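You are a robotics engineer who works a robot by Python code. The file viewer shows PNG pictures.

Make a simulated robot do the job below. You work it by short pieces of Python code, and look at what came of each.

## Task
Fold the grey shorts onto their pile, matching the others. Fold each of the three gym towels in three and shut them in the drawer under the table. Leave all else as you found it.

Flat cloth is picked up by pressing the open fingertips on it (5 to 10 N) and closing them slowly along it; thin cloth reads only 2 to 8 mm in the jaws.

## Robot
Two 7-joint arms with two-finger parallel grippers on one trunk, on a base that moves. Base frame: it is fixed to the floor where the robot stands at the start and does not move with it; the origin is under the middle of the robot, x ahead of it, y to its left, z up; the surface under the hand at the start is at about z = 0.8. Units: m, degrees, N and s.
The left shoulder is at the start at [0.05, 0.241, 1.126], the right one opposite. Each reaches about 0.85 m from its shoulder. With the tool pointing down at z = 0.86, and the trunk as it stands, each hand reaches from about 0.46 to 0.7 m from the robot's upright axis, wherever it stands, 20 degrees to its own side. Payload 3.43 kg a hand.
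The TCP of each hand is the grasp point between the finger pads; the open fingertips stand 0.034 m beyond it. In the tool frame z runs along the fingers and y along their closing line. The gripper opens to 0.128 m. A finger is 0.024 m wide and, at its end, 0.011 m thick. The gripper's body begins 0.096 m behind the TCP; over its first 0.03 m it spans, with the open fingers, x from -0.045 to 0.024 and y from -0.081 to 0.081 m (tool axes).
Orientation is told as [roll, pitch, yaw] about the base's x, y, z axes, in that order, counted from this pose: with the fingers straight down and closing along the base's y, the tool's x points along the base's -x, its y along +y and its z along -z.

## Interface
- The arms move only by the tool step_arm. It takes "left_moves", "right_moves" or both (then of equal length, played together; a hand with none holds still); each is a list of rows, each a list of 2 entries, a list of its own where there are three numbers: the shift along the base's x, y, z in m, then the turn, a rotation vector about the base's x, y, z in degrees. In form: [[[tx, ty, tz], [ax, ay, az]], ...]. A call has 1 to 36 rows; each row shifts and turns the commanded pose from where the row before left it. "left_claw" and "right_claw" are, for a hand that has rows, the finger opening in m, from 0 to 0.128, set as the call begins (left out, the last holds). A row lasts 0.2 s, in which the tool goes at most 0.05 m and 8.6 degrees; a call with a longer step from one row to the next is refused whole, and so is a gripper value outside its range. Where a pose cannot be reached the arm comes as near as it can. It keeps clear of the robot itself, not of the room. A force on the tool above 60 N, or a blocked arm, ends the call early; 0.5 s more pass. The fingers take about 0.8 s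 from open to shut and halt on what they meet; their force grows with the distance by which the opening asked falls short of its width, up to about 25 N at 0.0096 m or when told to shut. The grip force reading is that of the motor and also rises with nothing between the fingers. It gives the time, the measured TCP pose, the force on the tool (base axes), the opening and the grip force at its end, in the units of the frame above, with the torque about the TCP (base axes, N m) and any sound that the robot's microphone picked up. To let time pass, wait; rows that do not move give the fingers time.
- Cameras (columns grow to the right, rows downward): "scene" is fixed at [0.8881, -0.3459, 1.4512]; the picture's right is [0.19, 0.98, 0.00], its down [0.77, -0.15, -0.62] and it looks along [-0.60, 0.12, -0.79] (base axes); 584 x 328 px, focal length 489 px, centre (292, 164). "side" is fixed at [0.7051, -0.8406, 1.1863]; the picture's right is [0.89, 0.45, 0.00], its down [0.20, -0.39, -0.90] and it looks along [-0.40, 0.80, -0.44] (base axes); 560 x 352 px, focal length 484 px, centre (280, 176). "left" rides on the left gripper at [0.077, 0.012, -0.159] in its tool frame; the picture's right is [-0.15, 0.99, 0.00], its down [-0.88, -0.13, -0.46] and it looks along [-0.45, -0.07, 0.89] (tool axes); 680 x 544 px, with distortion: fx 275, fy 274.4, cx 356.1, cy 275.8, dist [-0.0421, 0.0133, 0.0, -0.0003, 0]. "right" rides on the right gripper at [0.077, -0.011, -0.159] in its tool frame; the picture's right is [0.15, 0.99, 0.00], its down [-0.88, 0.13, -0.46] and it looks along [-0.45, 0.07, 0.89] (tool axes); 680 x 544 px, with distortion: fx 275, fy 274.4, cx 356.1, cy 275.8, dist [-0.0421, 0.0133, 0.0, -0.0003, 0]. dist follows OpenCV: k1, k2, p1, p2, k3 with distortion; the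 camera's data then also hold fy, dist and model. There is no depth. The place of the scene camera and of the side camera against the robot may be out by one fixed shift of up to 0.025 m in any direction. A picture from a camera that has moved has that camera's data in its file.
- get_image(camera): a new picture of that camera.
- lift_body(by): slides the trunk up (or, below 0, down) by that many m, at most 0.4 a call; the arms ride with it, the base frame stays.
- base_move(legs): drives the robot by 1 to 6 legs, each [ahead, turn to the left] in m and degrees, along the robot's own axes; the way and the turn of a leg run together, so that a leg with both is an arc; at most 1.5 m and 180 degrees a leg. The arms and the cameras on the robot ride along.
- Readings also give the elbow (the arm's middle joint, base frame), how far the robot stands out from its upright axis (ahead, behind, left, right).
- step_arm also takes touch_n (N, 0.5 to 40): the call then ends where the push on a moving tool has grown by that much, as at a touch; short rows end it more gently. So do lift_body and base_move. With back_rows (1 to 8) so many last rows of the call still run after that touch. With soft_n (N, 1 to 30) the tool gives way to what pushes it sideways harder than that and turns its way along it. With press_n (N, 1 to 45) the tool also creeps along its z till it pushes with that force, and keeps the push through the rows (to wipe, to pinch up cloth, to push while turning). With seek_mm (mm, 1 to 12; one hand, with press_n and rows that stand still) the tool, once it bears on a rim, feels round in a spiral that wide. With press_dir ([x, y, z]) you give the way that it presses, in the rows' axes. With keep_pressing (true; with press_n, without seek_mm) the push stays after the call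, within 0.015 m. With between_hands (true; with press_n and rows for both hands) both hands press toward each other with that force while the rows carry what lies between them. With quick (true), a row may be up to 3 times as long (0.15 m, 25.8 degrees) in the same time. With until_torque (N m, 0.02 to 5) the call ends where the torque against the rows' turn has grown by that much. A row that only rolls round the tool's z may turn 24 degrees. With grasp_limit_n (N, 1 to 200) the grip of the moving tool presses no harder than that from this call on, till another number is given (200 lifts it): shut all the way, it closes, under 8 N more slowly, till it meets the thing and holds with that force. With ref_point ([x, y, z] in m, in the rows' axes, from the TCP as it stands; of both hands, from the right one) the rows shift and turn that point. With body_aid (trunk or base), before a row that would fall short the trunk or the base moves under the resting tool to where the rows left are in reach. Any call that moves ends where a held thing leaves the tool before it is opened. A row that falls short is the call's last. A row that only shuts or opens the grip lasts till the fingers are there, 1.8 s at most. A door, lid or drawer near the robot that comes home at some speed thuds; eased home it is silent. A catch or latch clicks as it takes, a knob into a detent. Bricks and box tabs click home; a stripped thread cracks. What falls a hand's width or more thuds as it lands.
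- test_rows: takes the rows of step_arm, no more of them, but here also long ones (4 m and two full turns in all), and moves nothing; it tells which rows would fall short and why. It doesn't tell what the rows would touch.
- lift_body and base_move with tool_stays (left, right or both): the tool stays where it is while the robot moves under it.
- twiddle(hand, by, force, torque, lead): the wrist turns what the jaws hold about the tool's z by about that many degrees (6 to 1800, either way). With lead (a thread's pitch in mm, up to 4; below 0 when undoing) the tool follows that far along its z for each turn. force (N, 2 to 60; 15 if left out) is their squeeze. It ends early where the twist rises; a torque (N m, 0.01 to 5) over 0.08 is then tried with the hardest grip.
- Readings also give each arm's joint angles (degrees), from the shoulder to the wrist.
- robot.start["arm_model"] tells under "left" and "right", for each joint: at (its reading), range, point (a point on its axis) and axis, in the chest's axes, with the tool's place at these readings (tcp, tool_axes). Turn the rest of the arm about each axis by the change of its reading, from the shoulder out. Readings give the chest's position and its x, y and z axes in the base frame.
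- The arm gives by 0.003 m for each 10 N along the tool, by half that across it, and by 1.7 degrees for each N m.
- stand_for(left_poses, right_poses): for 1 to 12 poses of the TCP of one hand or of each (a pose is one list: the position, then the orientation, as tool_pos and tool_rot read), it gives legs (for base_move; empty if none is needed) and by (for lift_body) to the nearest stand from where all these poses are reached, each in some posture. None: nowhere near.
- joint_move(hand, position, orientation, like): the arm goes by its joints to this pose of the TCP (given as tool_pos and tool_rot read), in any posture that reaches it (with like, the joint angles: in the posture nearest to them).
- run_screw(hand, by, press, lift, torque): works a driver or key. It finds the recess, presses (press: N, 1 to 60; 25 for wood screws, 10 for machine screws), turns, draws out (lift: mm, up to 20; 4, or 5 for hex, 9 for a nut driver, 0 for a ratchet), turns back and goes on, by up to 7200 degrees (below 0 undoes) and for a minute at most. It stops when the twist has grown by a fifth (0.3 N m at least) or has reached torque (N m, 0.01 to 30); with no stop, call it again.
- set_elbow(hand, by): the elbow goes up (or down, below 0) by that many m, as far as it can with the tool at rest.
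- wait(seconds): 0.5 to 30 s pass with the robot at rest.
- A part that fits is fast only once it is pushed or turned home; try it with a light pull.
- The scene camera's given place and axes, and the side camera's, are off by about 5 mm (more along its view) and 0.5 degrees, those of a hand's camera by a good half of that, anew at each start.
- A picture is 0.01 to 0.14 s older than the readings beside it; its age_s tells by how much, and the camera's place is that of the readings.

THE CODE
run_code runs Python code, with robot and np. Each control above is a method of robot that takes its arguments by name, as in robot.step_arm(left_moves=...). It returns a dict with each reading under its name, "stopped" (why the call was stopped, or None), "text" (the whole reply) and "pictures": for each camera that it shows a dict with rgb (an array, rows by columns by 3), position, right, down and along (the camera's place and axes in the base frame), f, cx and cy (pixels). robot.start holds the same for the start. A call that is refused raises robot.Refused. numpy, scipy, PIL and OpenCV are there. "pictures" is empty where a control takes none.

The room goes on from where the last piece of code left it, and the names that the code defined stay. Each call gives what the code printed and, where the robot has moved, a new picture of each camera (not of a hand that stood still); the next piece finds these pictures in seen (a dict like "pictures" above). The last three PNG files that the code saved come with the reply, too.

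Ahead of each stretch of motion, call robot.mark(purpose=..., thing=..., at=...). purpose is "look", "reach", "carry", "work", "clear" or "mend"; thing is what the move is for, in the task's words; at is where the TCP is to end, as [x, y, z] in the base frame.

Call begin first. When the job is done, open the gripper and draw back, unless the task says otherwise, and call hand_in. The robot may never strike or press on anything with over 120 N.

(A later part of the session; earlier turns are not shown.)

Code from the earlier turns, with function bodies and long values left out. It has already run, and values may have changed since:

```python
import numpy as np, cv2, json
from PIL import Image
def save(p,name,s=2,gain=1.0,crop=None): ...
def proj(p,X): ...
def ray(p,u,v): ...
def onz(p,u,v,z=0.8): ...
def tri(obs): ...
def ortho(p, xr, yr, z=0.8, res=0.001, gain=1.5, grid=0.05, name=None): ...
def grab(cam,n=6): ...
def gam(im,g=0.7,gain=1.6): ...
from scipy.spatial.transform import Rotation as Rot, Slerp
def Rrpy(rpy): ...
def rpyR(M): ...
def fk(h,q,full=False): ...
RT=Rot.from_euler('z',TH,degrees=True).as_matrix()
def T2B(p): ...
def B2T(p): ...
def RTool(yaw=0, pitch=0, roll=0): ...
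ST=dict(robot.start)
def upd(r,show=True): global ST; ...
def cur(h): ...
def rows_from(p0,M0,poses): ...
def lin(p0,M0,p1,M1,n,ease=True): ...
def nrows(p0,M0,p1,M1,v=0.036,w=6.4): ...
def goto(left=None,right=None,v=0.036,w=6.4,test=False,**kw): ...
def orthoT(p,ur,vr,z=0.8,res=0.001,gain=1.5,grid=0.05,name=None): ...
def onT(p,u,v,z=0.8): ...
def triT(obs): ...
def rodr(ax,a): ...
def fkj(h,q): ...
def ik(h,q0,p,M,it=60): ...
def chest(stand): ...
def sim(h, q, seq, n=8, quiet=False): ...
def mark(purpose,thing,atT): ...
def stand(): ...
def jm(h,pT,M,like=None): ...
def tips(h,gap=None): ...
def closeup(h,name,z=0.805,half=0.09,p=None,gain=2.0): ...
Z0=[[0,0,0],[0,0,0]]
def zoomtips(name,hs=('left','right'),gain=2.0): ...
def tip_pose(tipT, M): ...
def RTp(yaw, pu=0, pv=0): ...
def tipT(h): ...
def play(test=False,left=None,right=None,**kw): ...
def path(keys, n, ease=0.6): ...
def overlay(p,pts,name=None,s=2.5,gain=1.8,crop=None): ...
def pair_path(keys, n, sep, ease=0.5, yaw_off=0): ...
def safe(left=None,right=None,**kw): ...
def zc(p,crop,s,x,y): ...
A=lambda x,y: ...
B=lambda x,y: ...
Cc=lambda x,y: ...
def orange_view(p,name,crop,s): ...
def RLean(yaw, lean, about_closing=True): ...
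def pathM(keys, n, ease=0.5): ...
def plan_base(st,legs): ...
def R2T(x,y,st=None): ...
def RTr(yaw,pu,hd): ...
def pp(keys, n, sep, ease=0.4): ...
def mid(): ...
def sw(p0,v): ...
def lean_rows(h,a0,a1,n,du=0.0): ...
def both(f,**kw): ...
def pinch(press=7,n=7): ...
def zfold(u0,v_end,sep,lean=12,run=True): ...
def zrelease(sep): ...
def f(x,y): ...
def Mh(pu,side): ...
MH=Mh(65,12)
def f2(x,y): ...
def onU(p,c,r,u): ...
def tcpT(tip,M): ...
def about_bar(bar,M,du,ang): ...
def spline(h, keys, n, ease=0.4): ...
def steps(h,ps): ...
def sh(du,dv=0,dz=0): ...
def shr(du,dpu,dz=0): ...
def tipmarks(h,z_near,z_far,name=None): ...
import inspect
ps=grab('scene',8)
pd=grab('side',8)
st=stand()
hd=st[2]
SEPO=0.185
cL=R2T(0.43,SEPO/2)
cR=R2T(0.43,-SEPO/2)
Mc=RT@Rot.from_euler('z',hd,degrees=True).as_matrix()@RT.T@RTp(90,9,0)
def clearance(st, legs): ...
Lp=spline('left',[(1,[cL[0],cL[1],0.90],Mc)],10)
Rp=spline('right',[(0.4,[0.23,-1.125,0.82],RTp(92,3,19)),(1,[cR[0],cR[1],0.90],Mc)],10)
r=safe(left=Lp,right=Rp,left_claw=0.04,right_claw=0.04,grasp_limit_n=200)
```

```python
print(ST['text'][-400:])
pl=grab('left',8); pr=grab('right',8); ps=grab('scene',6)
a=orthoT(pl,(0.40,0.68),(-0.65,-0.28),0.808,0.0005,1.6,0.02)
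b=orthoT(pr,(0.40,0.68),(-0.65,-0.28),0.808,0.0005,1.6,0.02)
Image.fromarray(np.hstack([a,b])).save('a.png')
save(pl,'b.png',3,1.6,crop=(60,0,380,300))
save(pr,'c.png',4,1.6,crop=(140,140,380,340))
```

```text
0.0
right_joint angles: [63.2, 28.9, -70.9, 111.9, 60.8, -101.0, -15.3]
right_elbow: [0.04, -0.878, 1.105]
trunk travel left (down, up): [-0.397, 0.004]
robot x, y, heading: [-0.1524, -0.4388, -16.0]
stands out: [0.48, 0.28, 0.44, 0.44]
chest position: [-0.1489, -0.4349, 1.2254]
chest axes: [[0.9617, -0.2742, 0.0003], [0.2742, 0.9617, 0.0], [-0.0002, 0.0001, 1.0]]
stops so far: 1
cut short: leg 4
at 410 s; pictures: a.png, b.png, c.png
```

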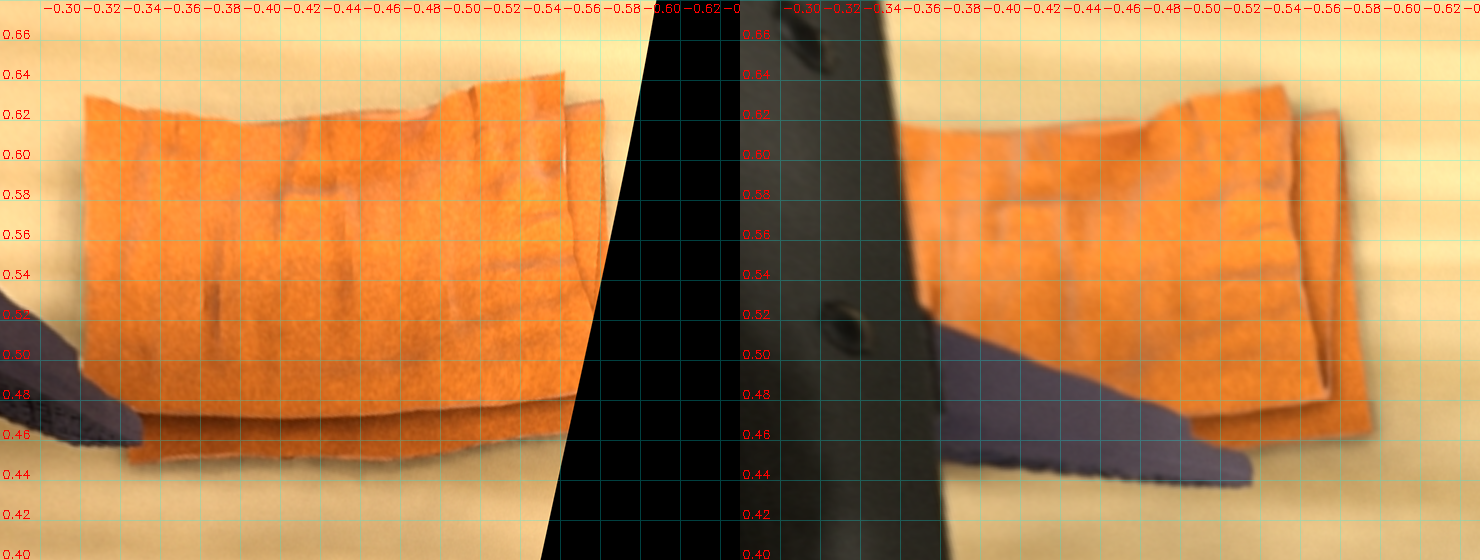

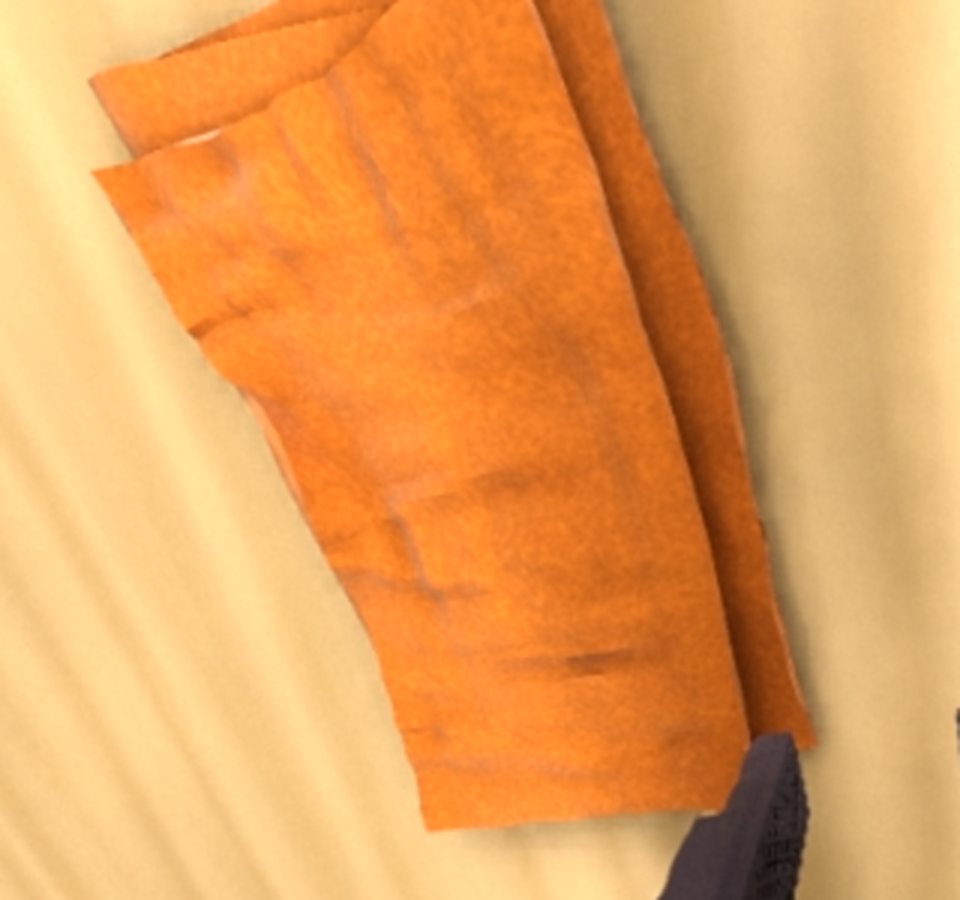

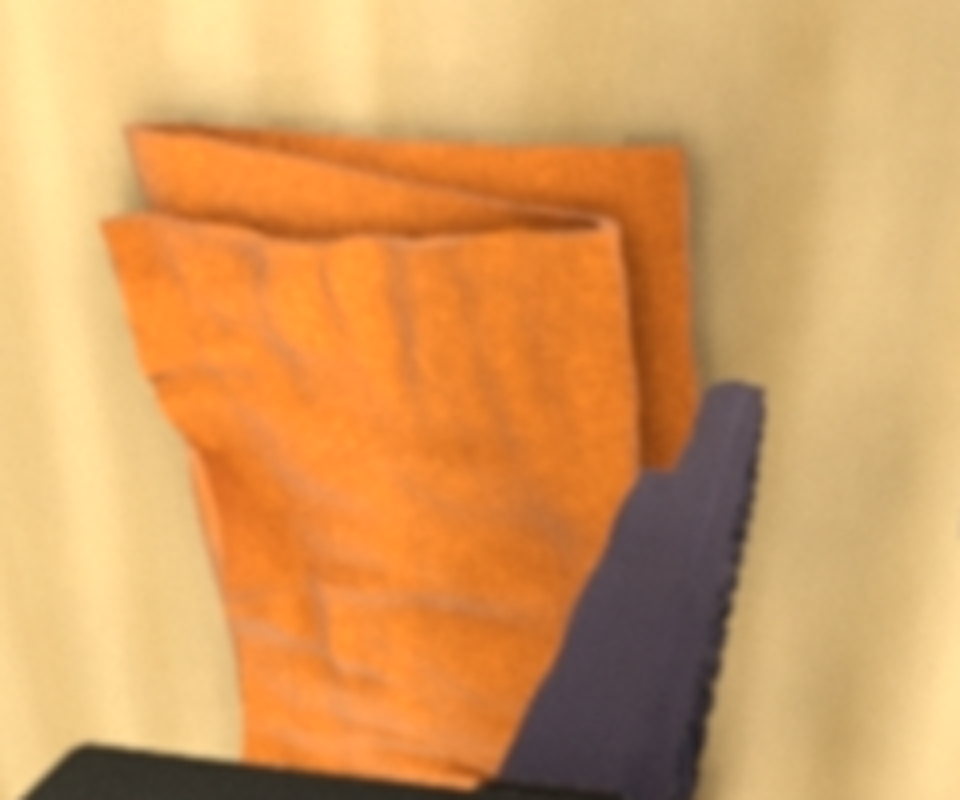

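```python
gL=np.array([0.486,-0.371,0.815]); gR=np.array([0.494,-0.548,0.815])
Mg=RTp(90,10,0)
mark('reach','orange towel',tcpT([0.494,-0.548,0.808],Mg))
Lp=spline('left',[(0.6,gL+[-0.012,0,0.04],Mg),(1,gL,Mg)],8)
Rp=spline('right',[(0.6,gR+[-0.012,0,0.04],Mg),(1,gR,Mg)],8)
print(steps('left',Lp),steps('right',Rp))
r=safe(left=Lp,right=Rp)
if r is not None and r['stopped'] is None:
    upd(robot.step_arm(left_moves=[Z0]*6,right_moves=[Z0]*6,press_n=8,press_dir=[0,0,-1],keep_pressing=True))
print(tipT('left'),tipT('right'))
zoomtips('a.png')
```

```text
(np.float64(0.021), np.float64(0.4)) (np.float64(0.024), np.float64(0.4))
t=411.7 stopped=None
 left: T[ 0.4802 -0.3706  0.8484] rot[-9.9 -0.2 90.2] F[-0.   1.7 -0.4] gap 0.0405 gf 0.1 q[78.6, 24.4, -100.6, 87.8, -109.9, 71.0, -20.1]
 right: T[ 0.4884 -0.5484  0.8481] rot[-9.9  0.1 90. ] F[-0.1 -0.7  0.7] gap 0.0405 gf 0.0 q[61.0, 19.8, -74.7, 82.9, 54.0, -85.7, -31.7]
 base T[-0.035 -0.463] hd -1.2 chest z 1.2254 out [0.57, 0.28, 0.42, 0.4] 
 left joints allow a turn about the tool's z of: [150.0, -220.0] | right joints allow a turn about the tool's z of: [250.0, -150.0] | stops so far: 1
t=413.3 stopped=None
 left: T[ 0.4805 -0.3713  0.8415] rot[-10.   -0.1  90.2] F[-1.   1.5  6.7] gap 0.0308 gf 0.6 q[77.8, 23.9, -100.8, 86.8, -110.4, 70.3, -20.2]
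 right: T[ 0.4882 -0.5481  0.8421] rot[-10.    0.1  90. ] F[ 1.7 -0.9  8. ] gap 0.0403 gf 0.0 q[60.4, 19.6, -74.9, 82.2, 53.5, -84.9, -32.0]
 base T[-0.035 -0.463] hd -1.2 chest z 1.2254 out [0.57, 0.28, 0.42, 0.4] 
 left joints allow a turn about the tool's z of: [150.0, -220.0] | right joints allow a turn about the tool's z of: [250.0, -150.0] | stops so far: 1
[ 0.48636651 -0.37127112  0.80801659] [ 0.49405725 -0.54818255  0.80861659]
at 414 s; pictures: scene, right, left, side, a.png
```

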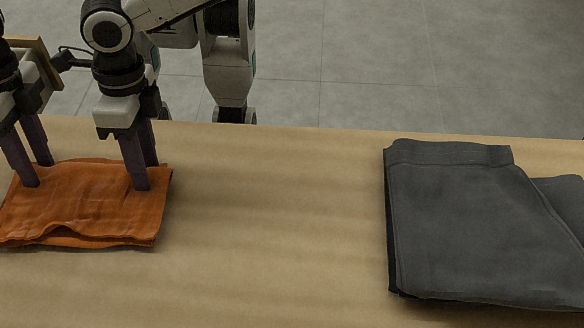

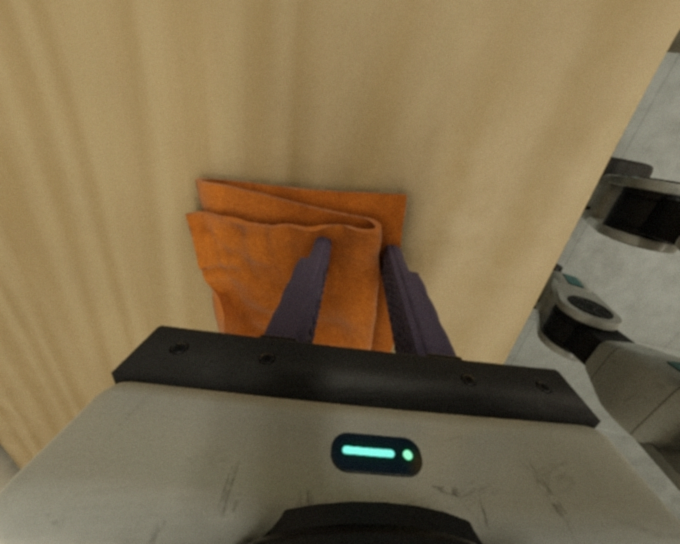

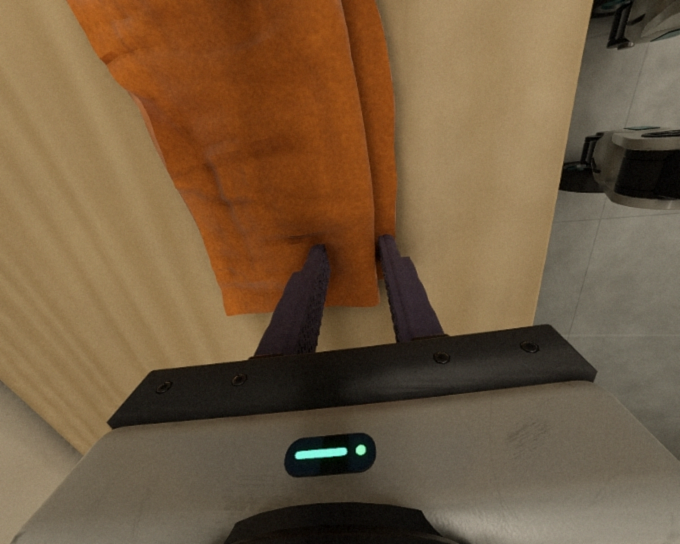

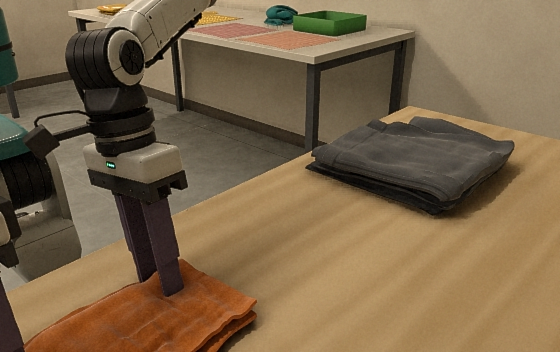

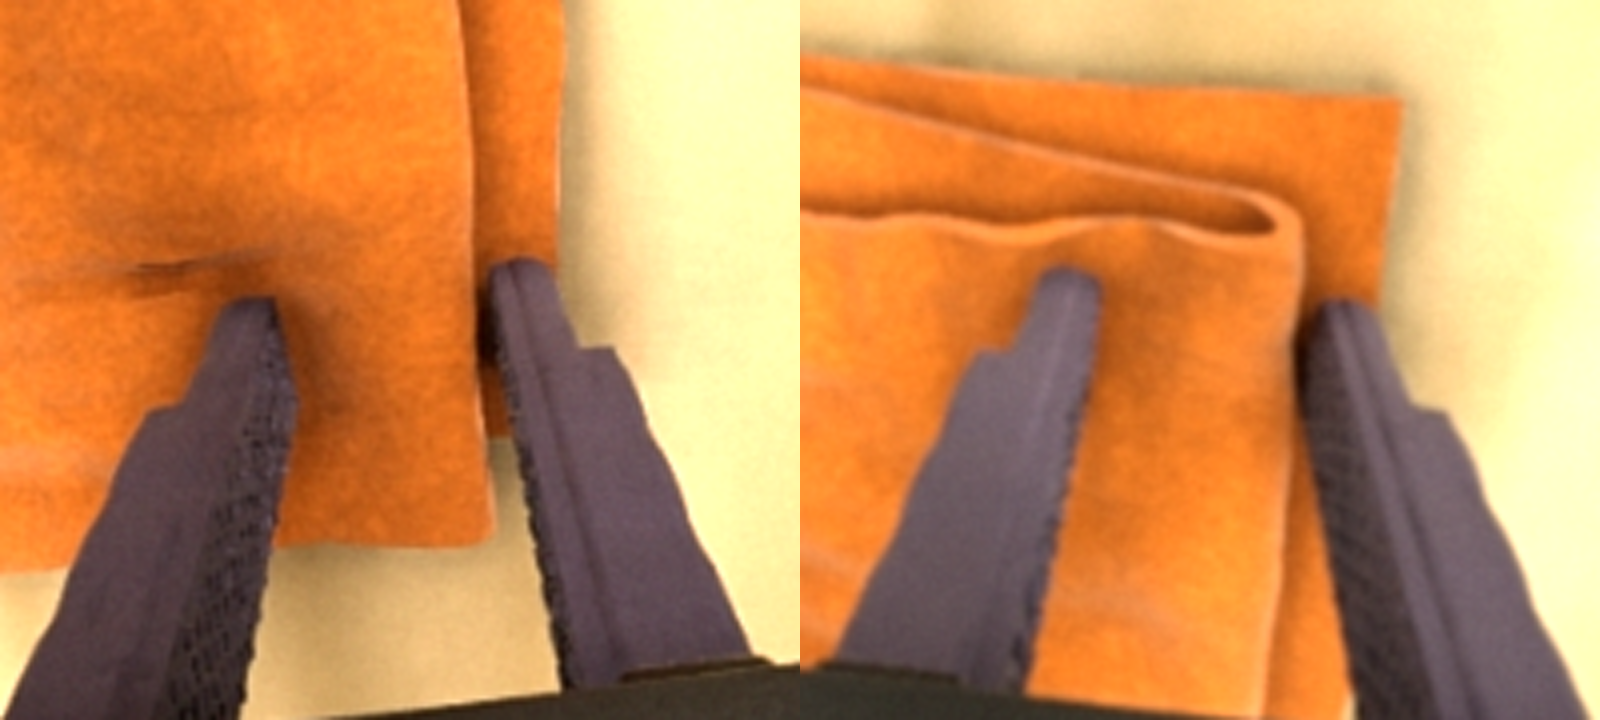

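```python
rw=[shr(-0.001,1.5),shr(-0.001,1.5),shr(0,1.0),Z0]
upd(robot.step_arm(left_moves=rw,right_moves=rw,press_n=8,press_dir=[0,0,-1],left_claw=0,right_claw=0,grasp_limit_n=7.9))
print(tipT('left'),tipT('right'))
zoomtips('a.png')
```

```text
t=414.9 stopped=None
 left: T[ 0.4779 -0.3714  0.842 ] rot[-13.9   0.   90.2] F[-2.2  0.4  7.4] gap 0.0253 gf 1.0 q[77.8, 25.4, -102.0, 91.3, -115.8, 69.1, -15.3]
 right: T[ 0.4859 -0.5476  0.8419] rot[-13.8  -0.2  90.3] F[ 0.1 -0.5  7.8] gap 0.0266 gf 0.9 q[59.3, 21.4, -75.8, 86.7, 49.7, -83.3, -29.1]
 base T[-0.035 -0.463] hd -1.2 chest z 1.2254 out [0.56, 0.28, 0.42, 0.4] 
 left joints allow a turn about the tool's z of: [160.0, -220.0] | right joints allow a turn about the tool's z of: [250.0, -150.0] | stops so far: 1
[ 0.48606001 -0.37137997  0.80899564] [ 0.49404854 -0.54741377  0.80888164]
at 415 s; pictures: scene, right, left, side, a.png
```

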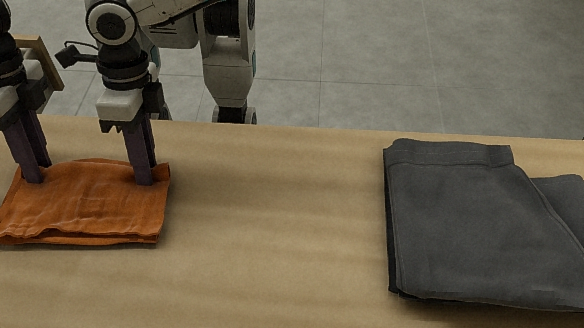

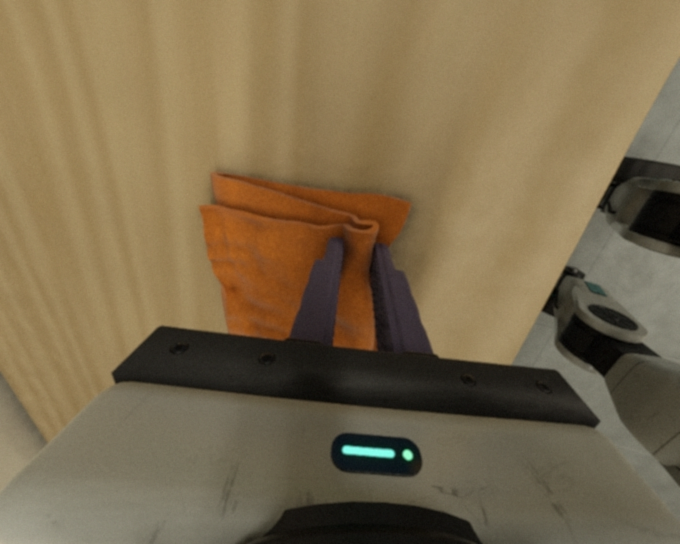

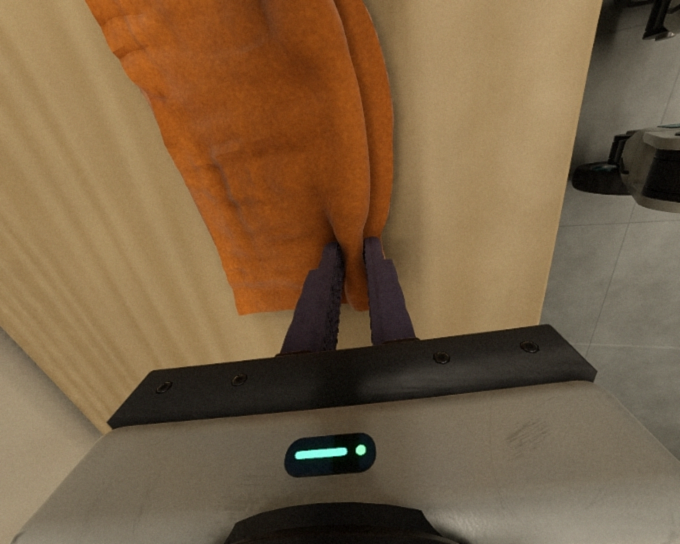

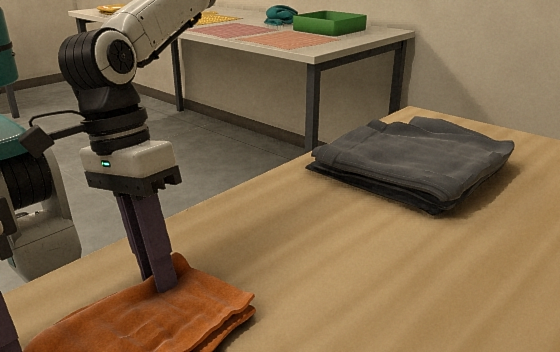

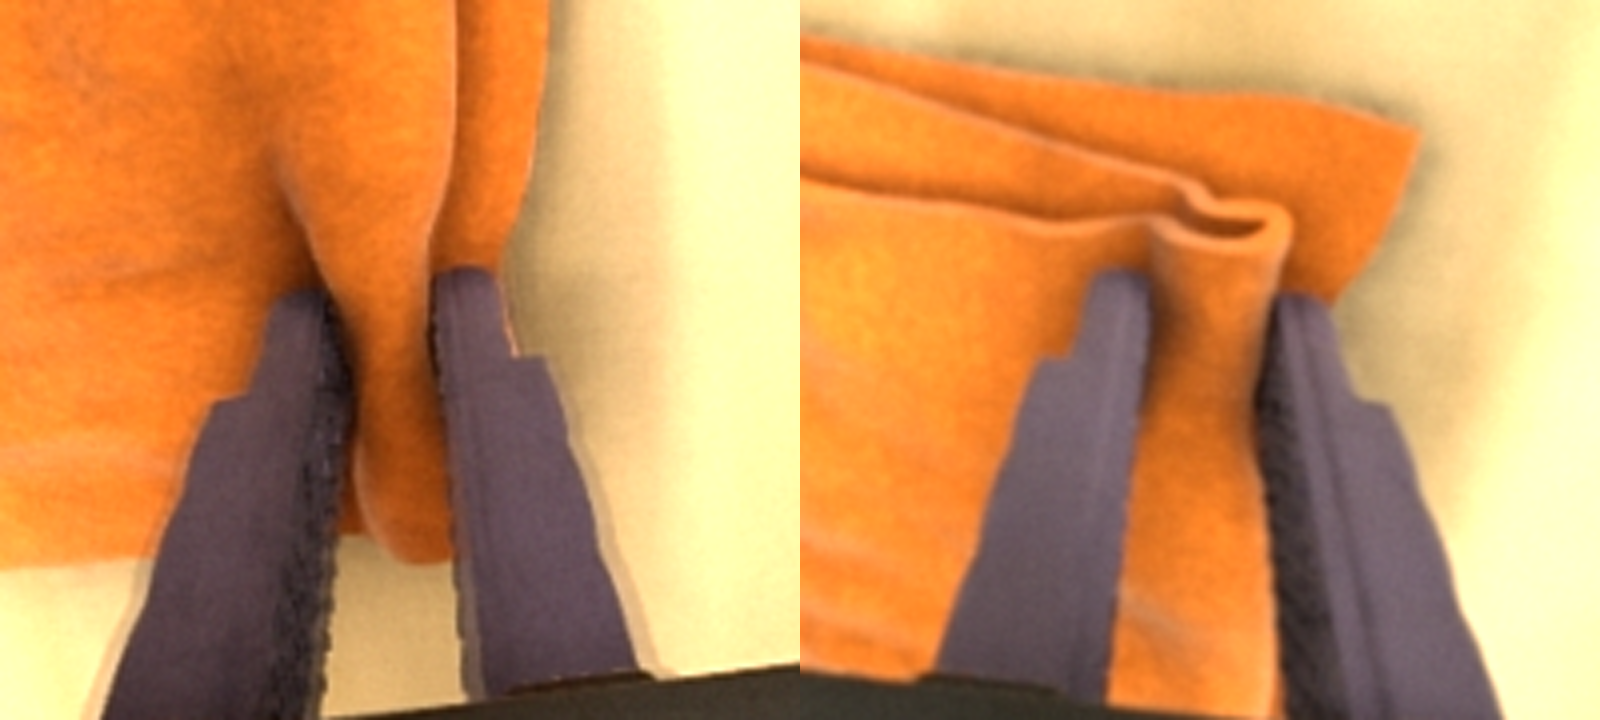

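```python
rw=[Z0]*4
upd(robot.step_arm(left_moves=rw,right_moves=rw,press_n=8,press_dir=[0,0,-1],left_claw=0,right_claw=0,grasp_limit_n=16))
print(tipT('left'),tipT('right'))
zoomtips('a.png')
```

```text
t=416.4 stopped=None
 left: T[ 0.479  -0.3712  0.8411] rot[-14.5   0.2  90.1] F[-0.2  1.8  7.8] gap 0.0122 gf 14.0 q[77.6, 25.5, -102.1, 91.4, -116.6, 68.6, -15.1]
 right: T[ 0.4871 -0.5476  0.8422] rot[-14.3  -0.1  90.1] F[ 0.7 -0.5  7.7] gap 0.0108 gf 14.3 q[59.3, 21.4, -75.8, 86.7, 49.2, -83.2, -28.7]
 base T[-0.035 -0.463] hd -1.2 chest z 1.2255 out [0.56, 0.28, 0.42, 0.4] 
 left joints allow a turn about the tool's z of: [160.0, -220.0] | right joints allow a turn about the tool's z of: [250.0, -150.0] | stops so far: 1
[ 0.4874945  -0.37132521  0.80818318] [ 0.49547704 -0.54750938  0.80925352]
at 416 s; pictures: scene, right, left, side, a.png
```

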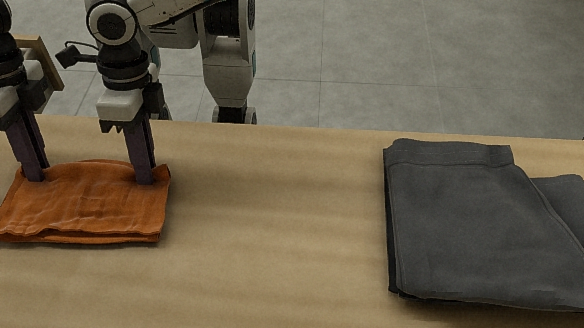

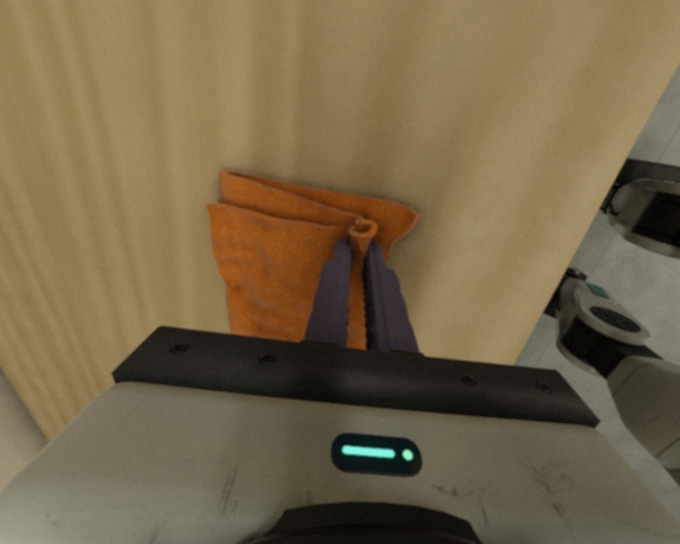

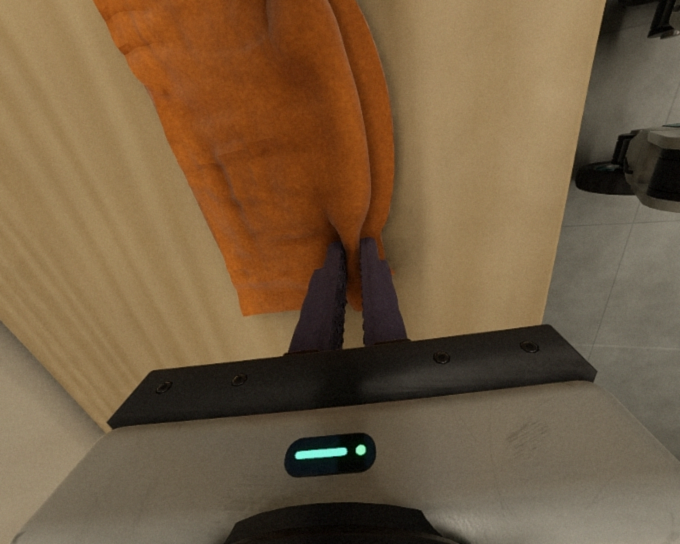

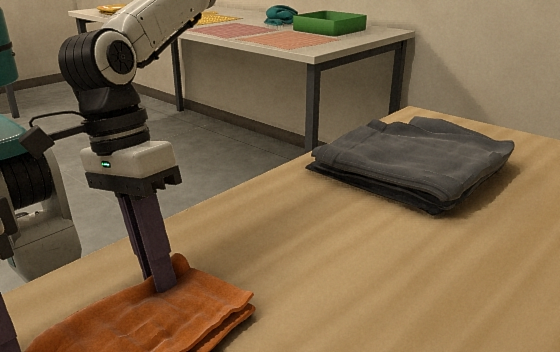

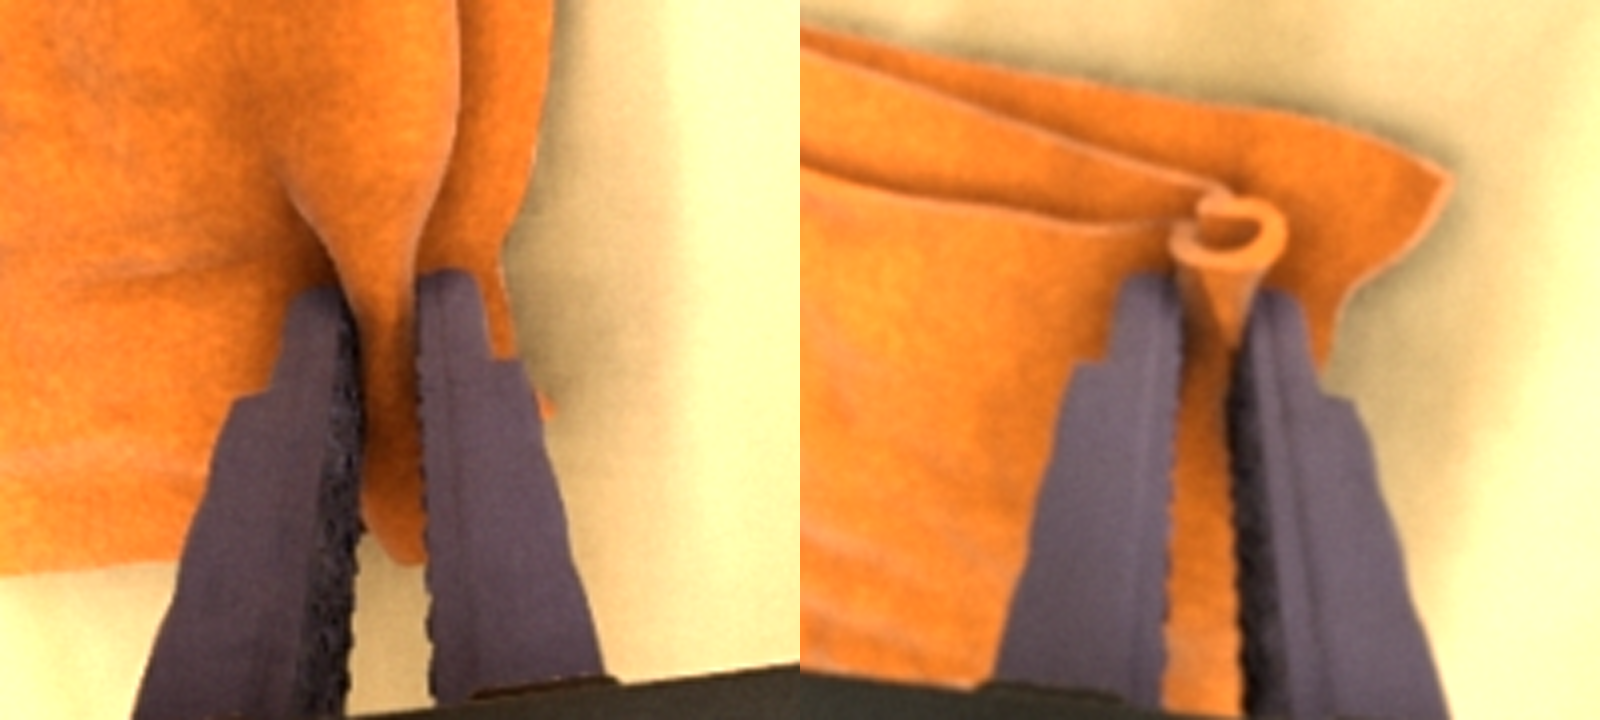

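```python
mark('carry','orange towel',[0.20,-1.088,0.70])
rw=[sh(0,0,0.008),sh(0.001,0,0.015),sh(0.002,0,0.017)]
upd(robot.step_arm(left_moves=rw,right_moves=rw))
print(tipT('left'),tipT('right'))
zoomtips('a.png')
pd=grab('side',4); save(pd,'b.png',4,1.5,crop=(0,200,300,352))
```

```text
t=417.7 stopped=None
 left: T[ 0.4816 -0.3706  0.8764] rot[-14.1   0.2  90.1] F[-2.  -0.  -1.1] gap 0.0112 gf 13.8 q[81.0, 26.7, -99.9, 93.8, -113.1, 72.1, -16.1]
 right: T[ 0.4895 -0.548   0.8769] rot[-13.9   0.   90.2] F[ 0.8  0.1 -0.5] gap 0.0103 gf 14.3 q[62.1, 21.8, -73.7, 89.1, 51.9, -87.5, -28.9]
 base T[-0.035 -0.463] hd -1.2 chest z 1.2254 out [0.56, 0.28, 0.43, 0.4] 
 left joints allow a turn about the tool's z of: [160.0, -220.0] | right joints allow a turn about the tool's z of: [250.0, -150.0] | stops so far: 1
[ 0.48990087 -0.37073448  0.84342455] [ 0.49762904 -0.54795937  0.84389564]
at 418 s; pictures: scene, right, left, side, a.png, b.png
```

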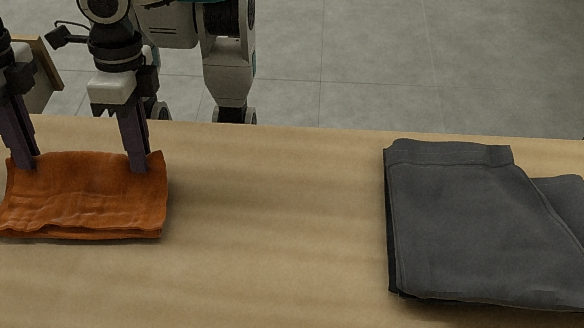

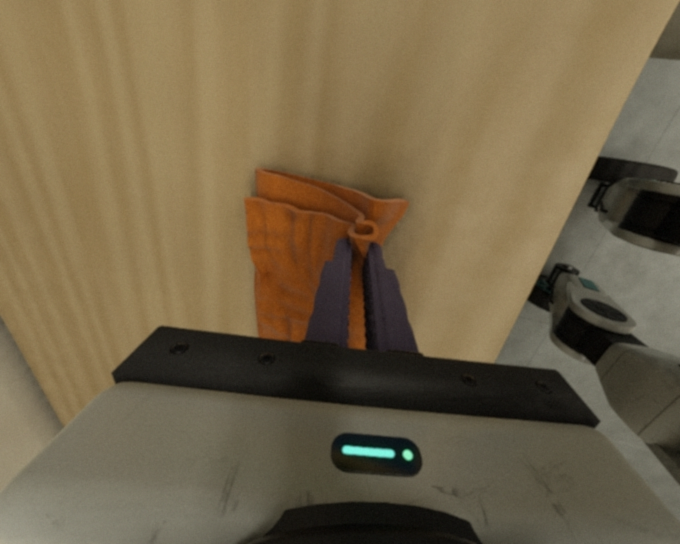

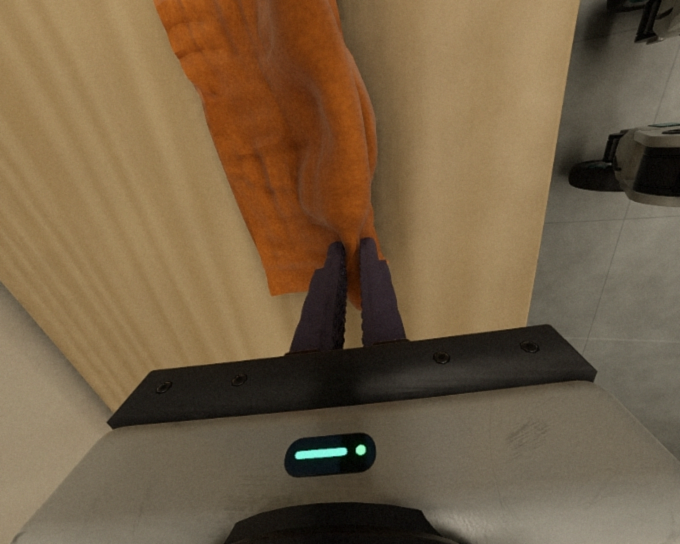

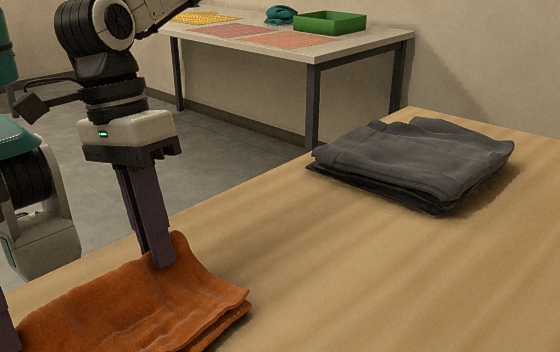

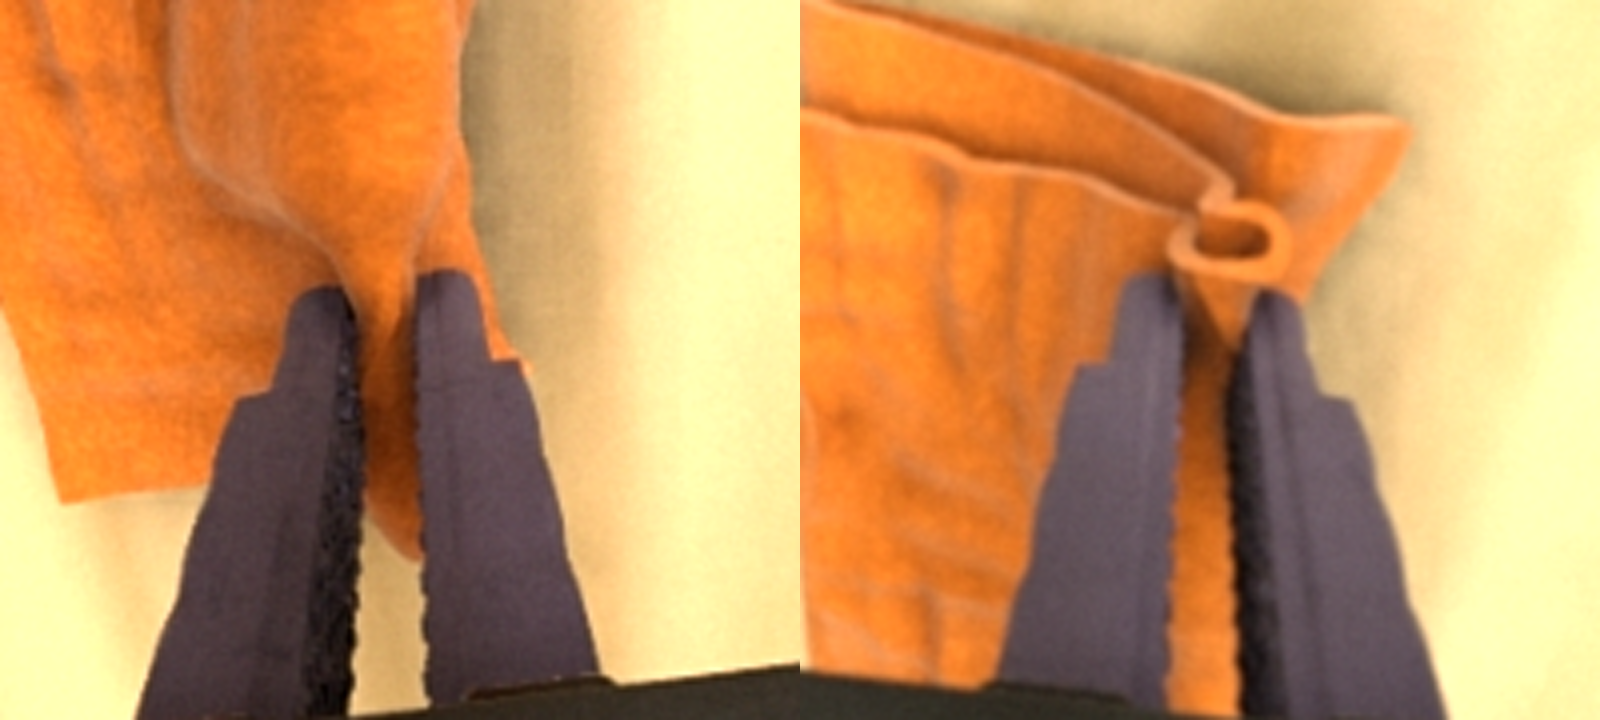

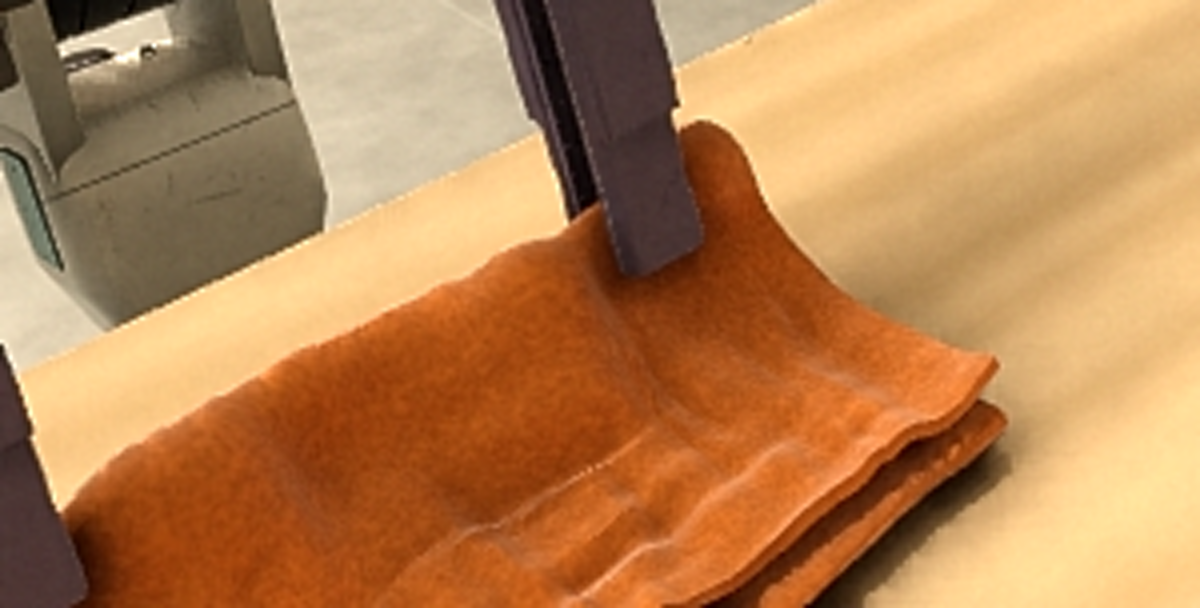

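```python
def as_from(st2,tip,M):
    # pose that bears the same relation to the present stand as (tip,M) would to stand st2
    c1,C1=chest(stand()); c2,C2=chest(st2); p,M=tip_pose(tip,M); A=C1@C2.T
    return (c1+A@(p-c2),A@M)
def test_from(st2,Lk,Rk):
    play(test=True,left=[as_from(st2,*x) for x in Lk],right=[as_from(st2,*x) for x in Rk])
print(np.round(MH[:,2],3),np.round(B2T(MH[:,2]),3),np.round(B2T(MH[:,1]),3),np.round(B2T(MH[:,0]),3))
def Mbar(ang): return Rot.from_rotvec(T2B([0,1,0])*np.radians(ang)).as_matrix()@MH
for st2 in [(-0.29,-0.96,0,1.225),(-0.31,-0.96,0,1.225),(-0.31,-0.96,0,1.16)]:
    Lk=[];Rk=[]
    for u,z,pu in [(0.26,0.97,12),(0.31,0.80,12),(0.307,0.76,12),(0.233,0.705,4),(0.199,0.67,0),(0.19,0.84,0)]:
        Lk.append(([u,-0.912,z],RTp(90,pu,0))); Rk.append(([u,-1.088,z],RTp(90,pu,0)))
    Lrest=([0.08,-0.72,0.88],RTp(90,5,0))
    vb=-1.04
    for du,ang,back in [(0.04,25,0.14),(0.04,25,0.05),(0.04,25,0),(0.12,15,0),(0.22,5,0),(0.323,0,0),(0.323,0,0.07)]:
        M=Mbar(ang); d=B2T(M[:,2]); Rk.append((np.array([du,vb,0.684])+d*(0.017-back),M)); Lk.append(Lrest)
    print(st2); test_from(st2,Lk,Rk)
```

```text
[ 0.91  -0.025 -0.413] [ 0.887  0.208 -0.413] [-0.423  0.    -0.906] [ 0.188 -0.978 -0.088]
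(-0.29, -0.96, 0, 1.225)
right hand would fall short: row 7, 8, 9 (row 7: the arm would meet the robot's body; short by 0.057 m and 9.0 degrees; another posture of the arm reaches the last pose; with body_aid the robot looks for a place from which the rows are in reach)
(-0.31, -0.96, 0, 1.225)
right hand would fall short: row 7, 8 (row 7: the arm would meet the robot's body; short by 0.042 m and 7.0 degrees; another posture of the arm reaches the last pose; with body_aid the robot looks for a place from which the rows are in reach)
(-0.31, -0.96, 0, 1.16)
right hand would fall short: row 7, 8 (row 7: joint 4 at its end (1 is at the shoulder); short by 0.08 m and 13.0 degrees; another posture of the arm reaches the last pose; with body_aid the robot looks for a place from which the rows are in reach)
at 418 s; pictures: scene, side
```

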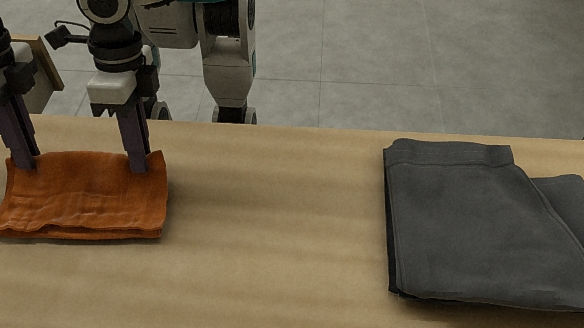

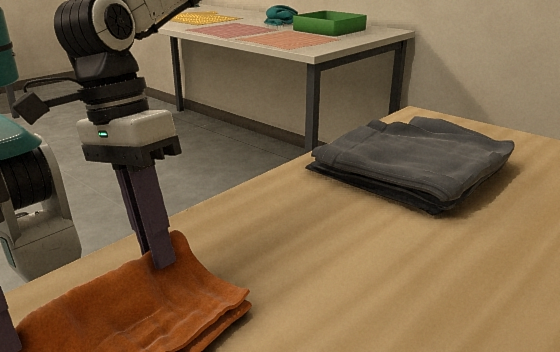

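```python
for st2,vb,l0 in [((-0.29,-0.96,0,1.225),-1.04,22),((-0.31,-0.96,0,1.225),-1.04,25),((-0.31,-0.96,0,1.225),-1.04,30),((-0.31,-0.98,0,1.225),-1.04,25),((-0.33,-0.96,0,1.225),-1.03,30)]:
    Lk=[];Rk=[]
    for u,z,pu in [(0.26,0.97,12),(0.31,0.80,12),(0.307,0.76,12),(0.233,0.705,4),(0.199,0.67,0),(0.19,0.82,0)]:
        Lk.append(([u,-0.912,z],RTp(90,pu,0))); Rk.append(([u,-1.088,z],RTp(90,pu,0)))
    Lrest=([0.08,-0.74,0.86],RTp(90,0,0))
    Lk.append(Lrest); Rk.append(([0.05,-1.06,0.81],RTp(90,10,0)))
    for du,pu,back in [(0.04,l0,0.05),(0.04,l0,0),(0.12,l0+8,0),(0.22,42,0),(0.323,50,0),(0.323,50,0.07)]:
        M=RTp(90,pu,0); d=B2T(M[:,2]); Rk.append((np.array([du,vb,0.684])+d*(0.017-back),M)); Lk.append(Lrest)
    print(st2,vb,l0); test_from(st2,Lk,Rk)
```

```text
(-0.29, -0.96, 0, 1.225) -1.04 22
every row is in reach
(-0.31, -0.96, 0, 1.225) -1.04 25
every row is in reach
(-0.31, -0.96, 0, 1.225) -1.04 30
every row is in reach
(-0.31, -0.98, 0, 1.225) -1.04 25
every row is in reach
(-0.33, -0.96, 0, 1.225) -1.03 30
every row is in reach
at 418 s; pictures: scene, side
```

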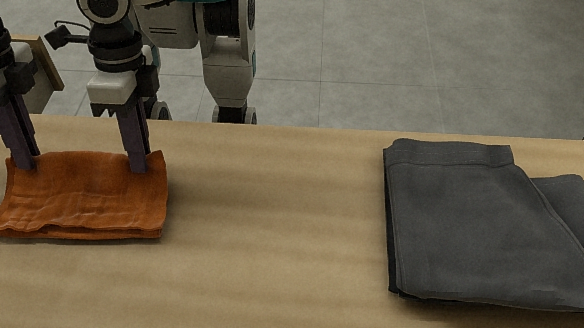

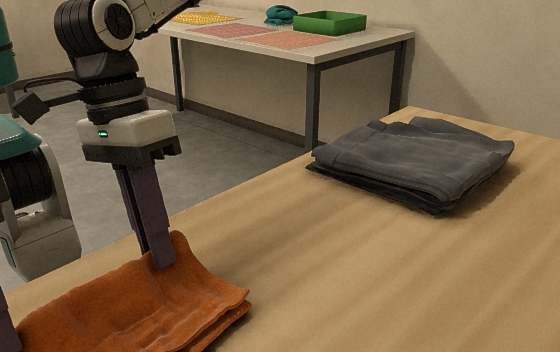

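```python
a,b=tipT('left'),tipT('right'); m=(a+b)/2; SEPO=float(np.linalg.norm((a-b)[:2])); an=np.degrees(np.arctan2(a[1]-b[1],a[0]-b[0])); print(m,SEPO,an)
Lp,Rp=pair_path([(0,m[0],m[1],m[2],an,14,0),(0.45,m[0]+0.02,m[1],0.91,an-1,13,0),(1,m[0]+0.015,m[1]-0.01,0.975,89,12,0)],9,SEPO,0.4,yaw_off=-2)
print(steps('left',Lp),steps('right',Rp))
safe(left=Lp,right=Rp)
print(tipT('left'),tipT('right'))
zoomtips('a.png')
pd=grab('side',4); save(pd,'b.png',3,1.5,crop=(0,60,330,352))
```

```text
[ 0.49376496 -0.45934693  0.8436601 ] 0.17739331522482804 92.4968874596272
(np.float64(0.019), np.float64(0.6)) (np.float64(0.018), np.float64(0.6))
t=420.2 stopped=None
 left: T[ 0.5026 -0.3812  1.0079] rot[-11.8  -0.9  87.1] F[ 0.   0.7 -1.5] gap 0.011 gf 14.2 q[92.8, 24.2, -91.5, 89.3, -98.4, 85.2, -26.3]
 right: T[ 0.4998 -0.5586  1.0086] rot[-12.1  -0.8  87. ] F[ 1.2 -0.3 -1.9] gap 0.0101 gf 15.2 q[73.5, 21.2, -64.7, 89.8, 62.9, -102.2, -28.3]
 base T[-0.035 -0.463] hd -1.2 chest z 1.2254 out [0.58, 0.28, 0.41, 0.41] 
 left joints allow a turn about the tool's z of: [140.0, -200.0] | right joints allow a turn about the tool's z of: [210.0, -150.0] | stops so far: 1
[ 0.50958202 -0.38106384  0.97462261] [ 0.50694858 -0.55851113  0.97535861]
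at 422 s; pictures: scene, right, left, side, a.png, b.png
```

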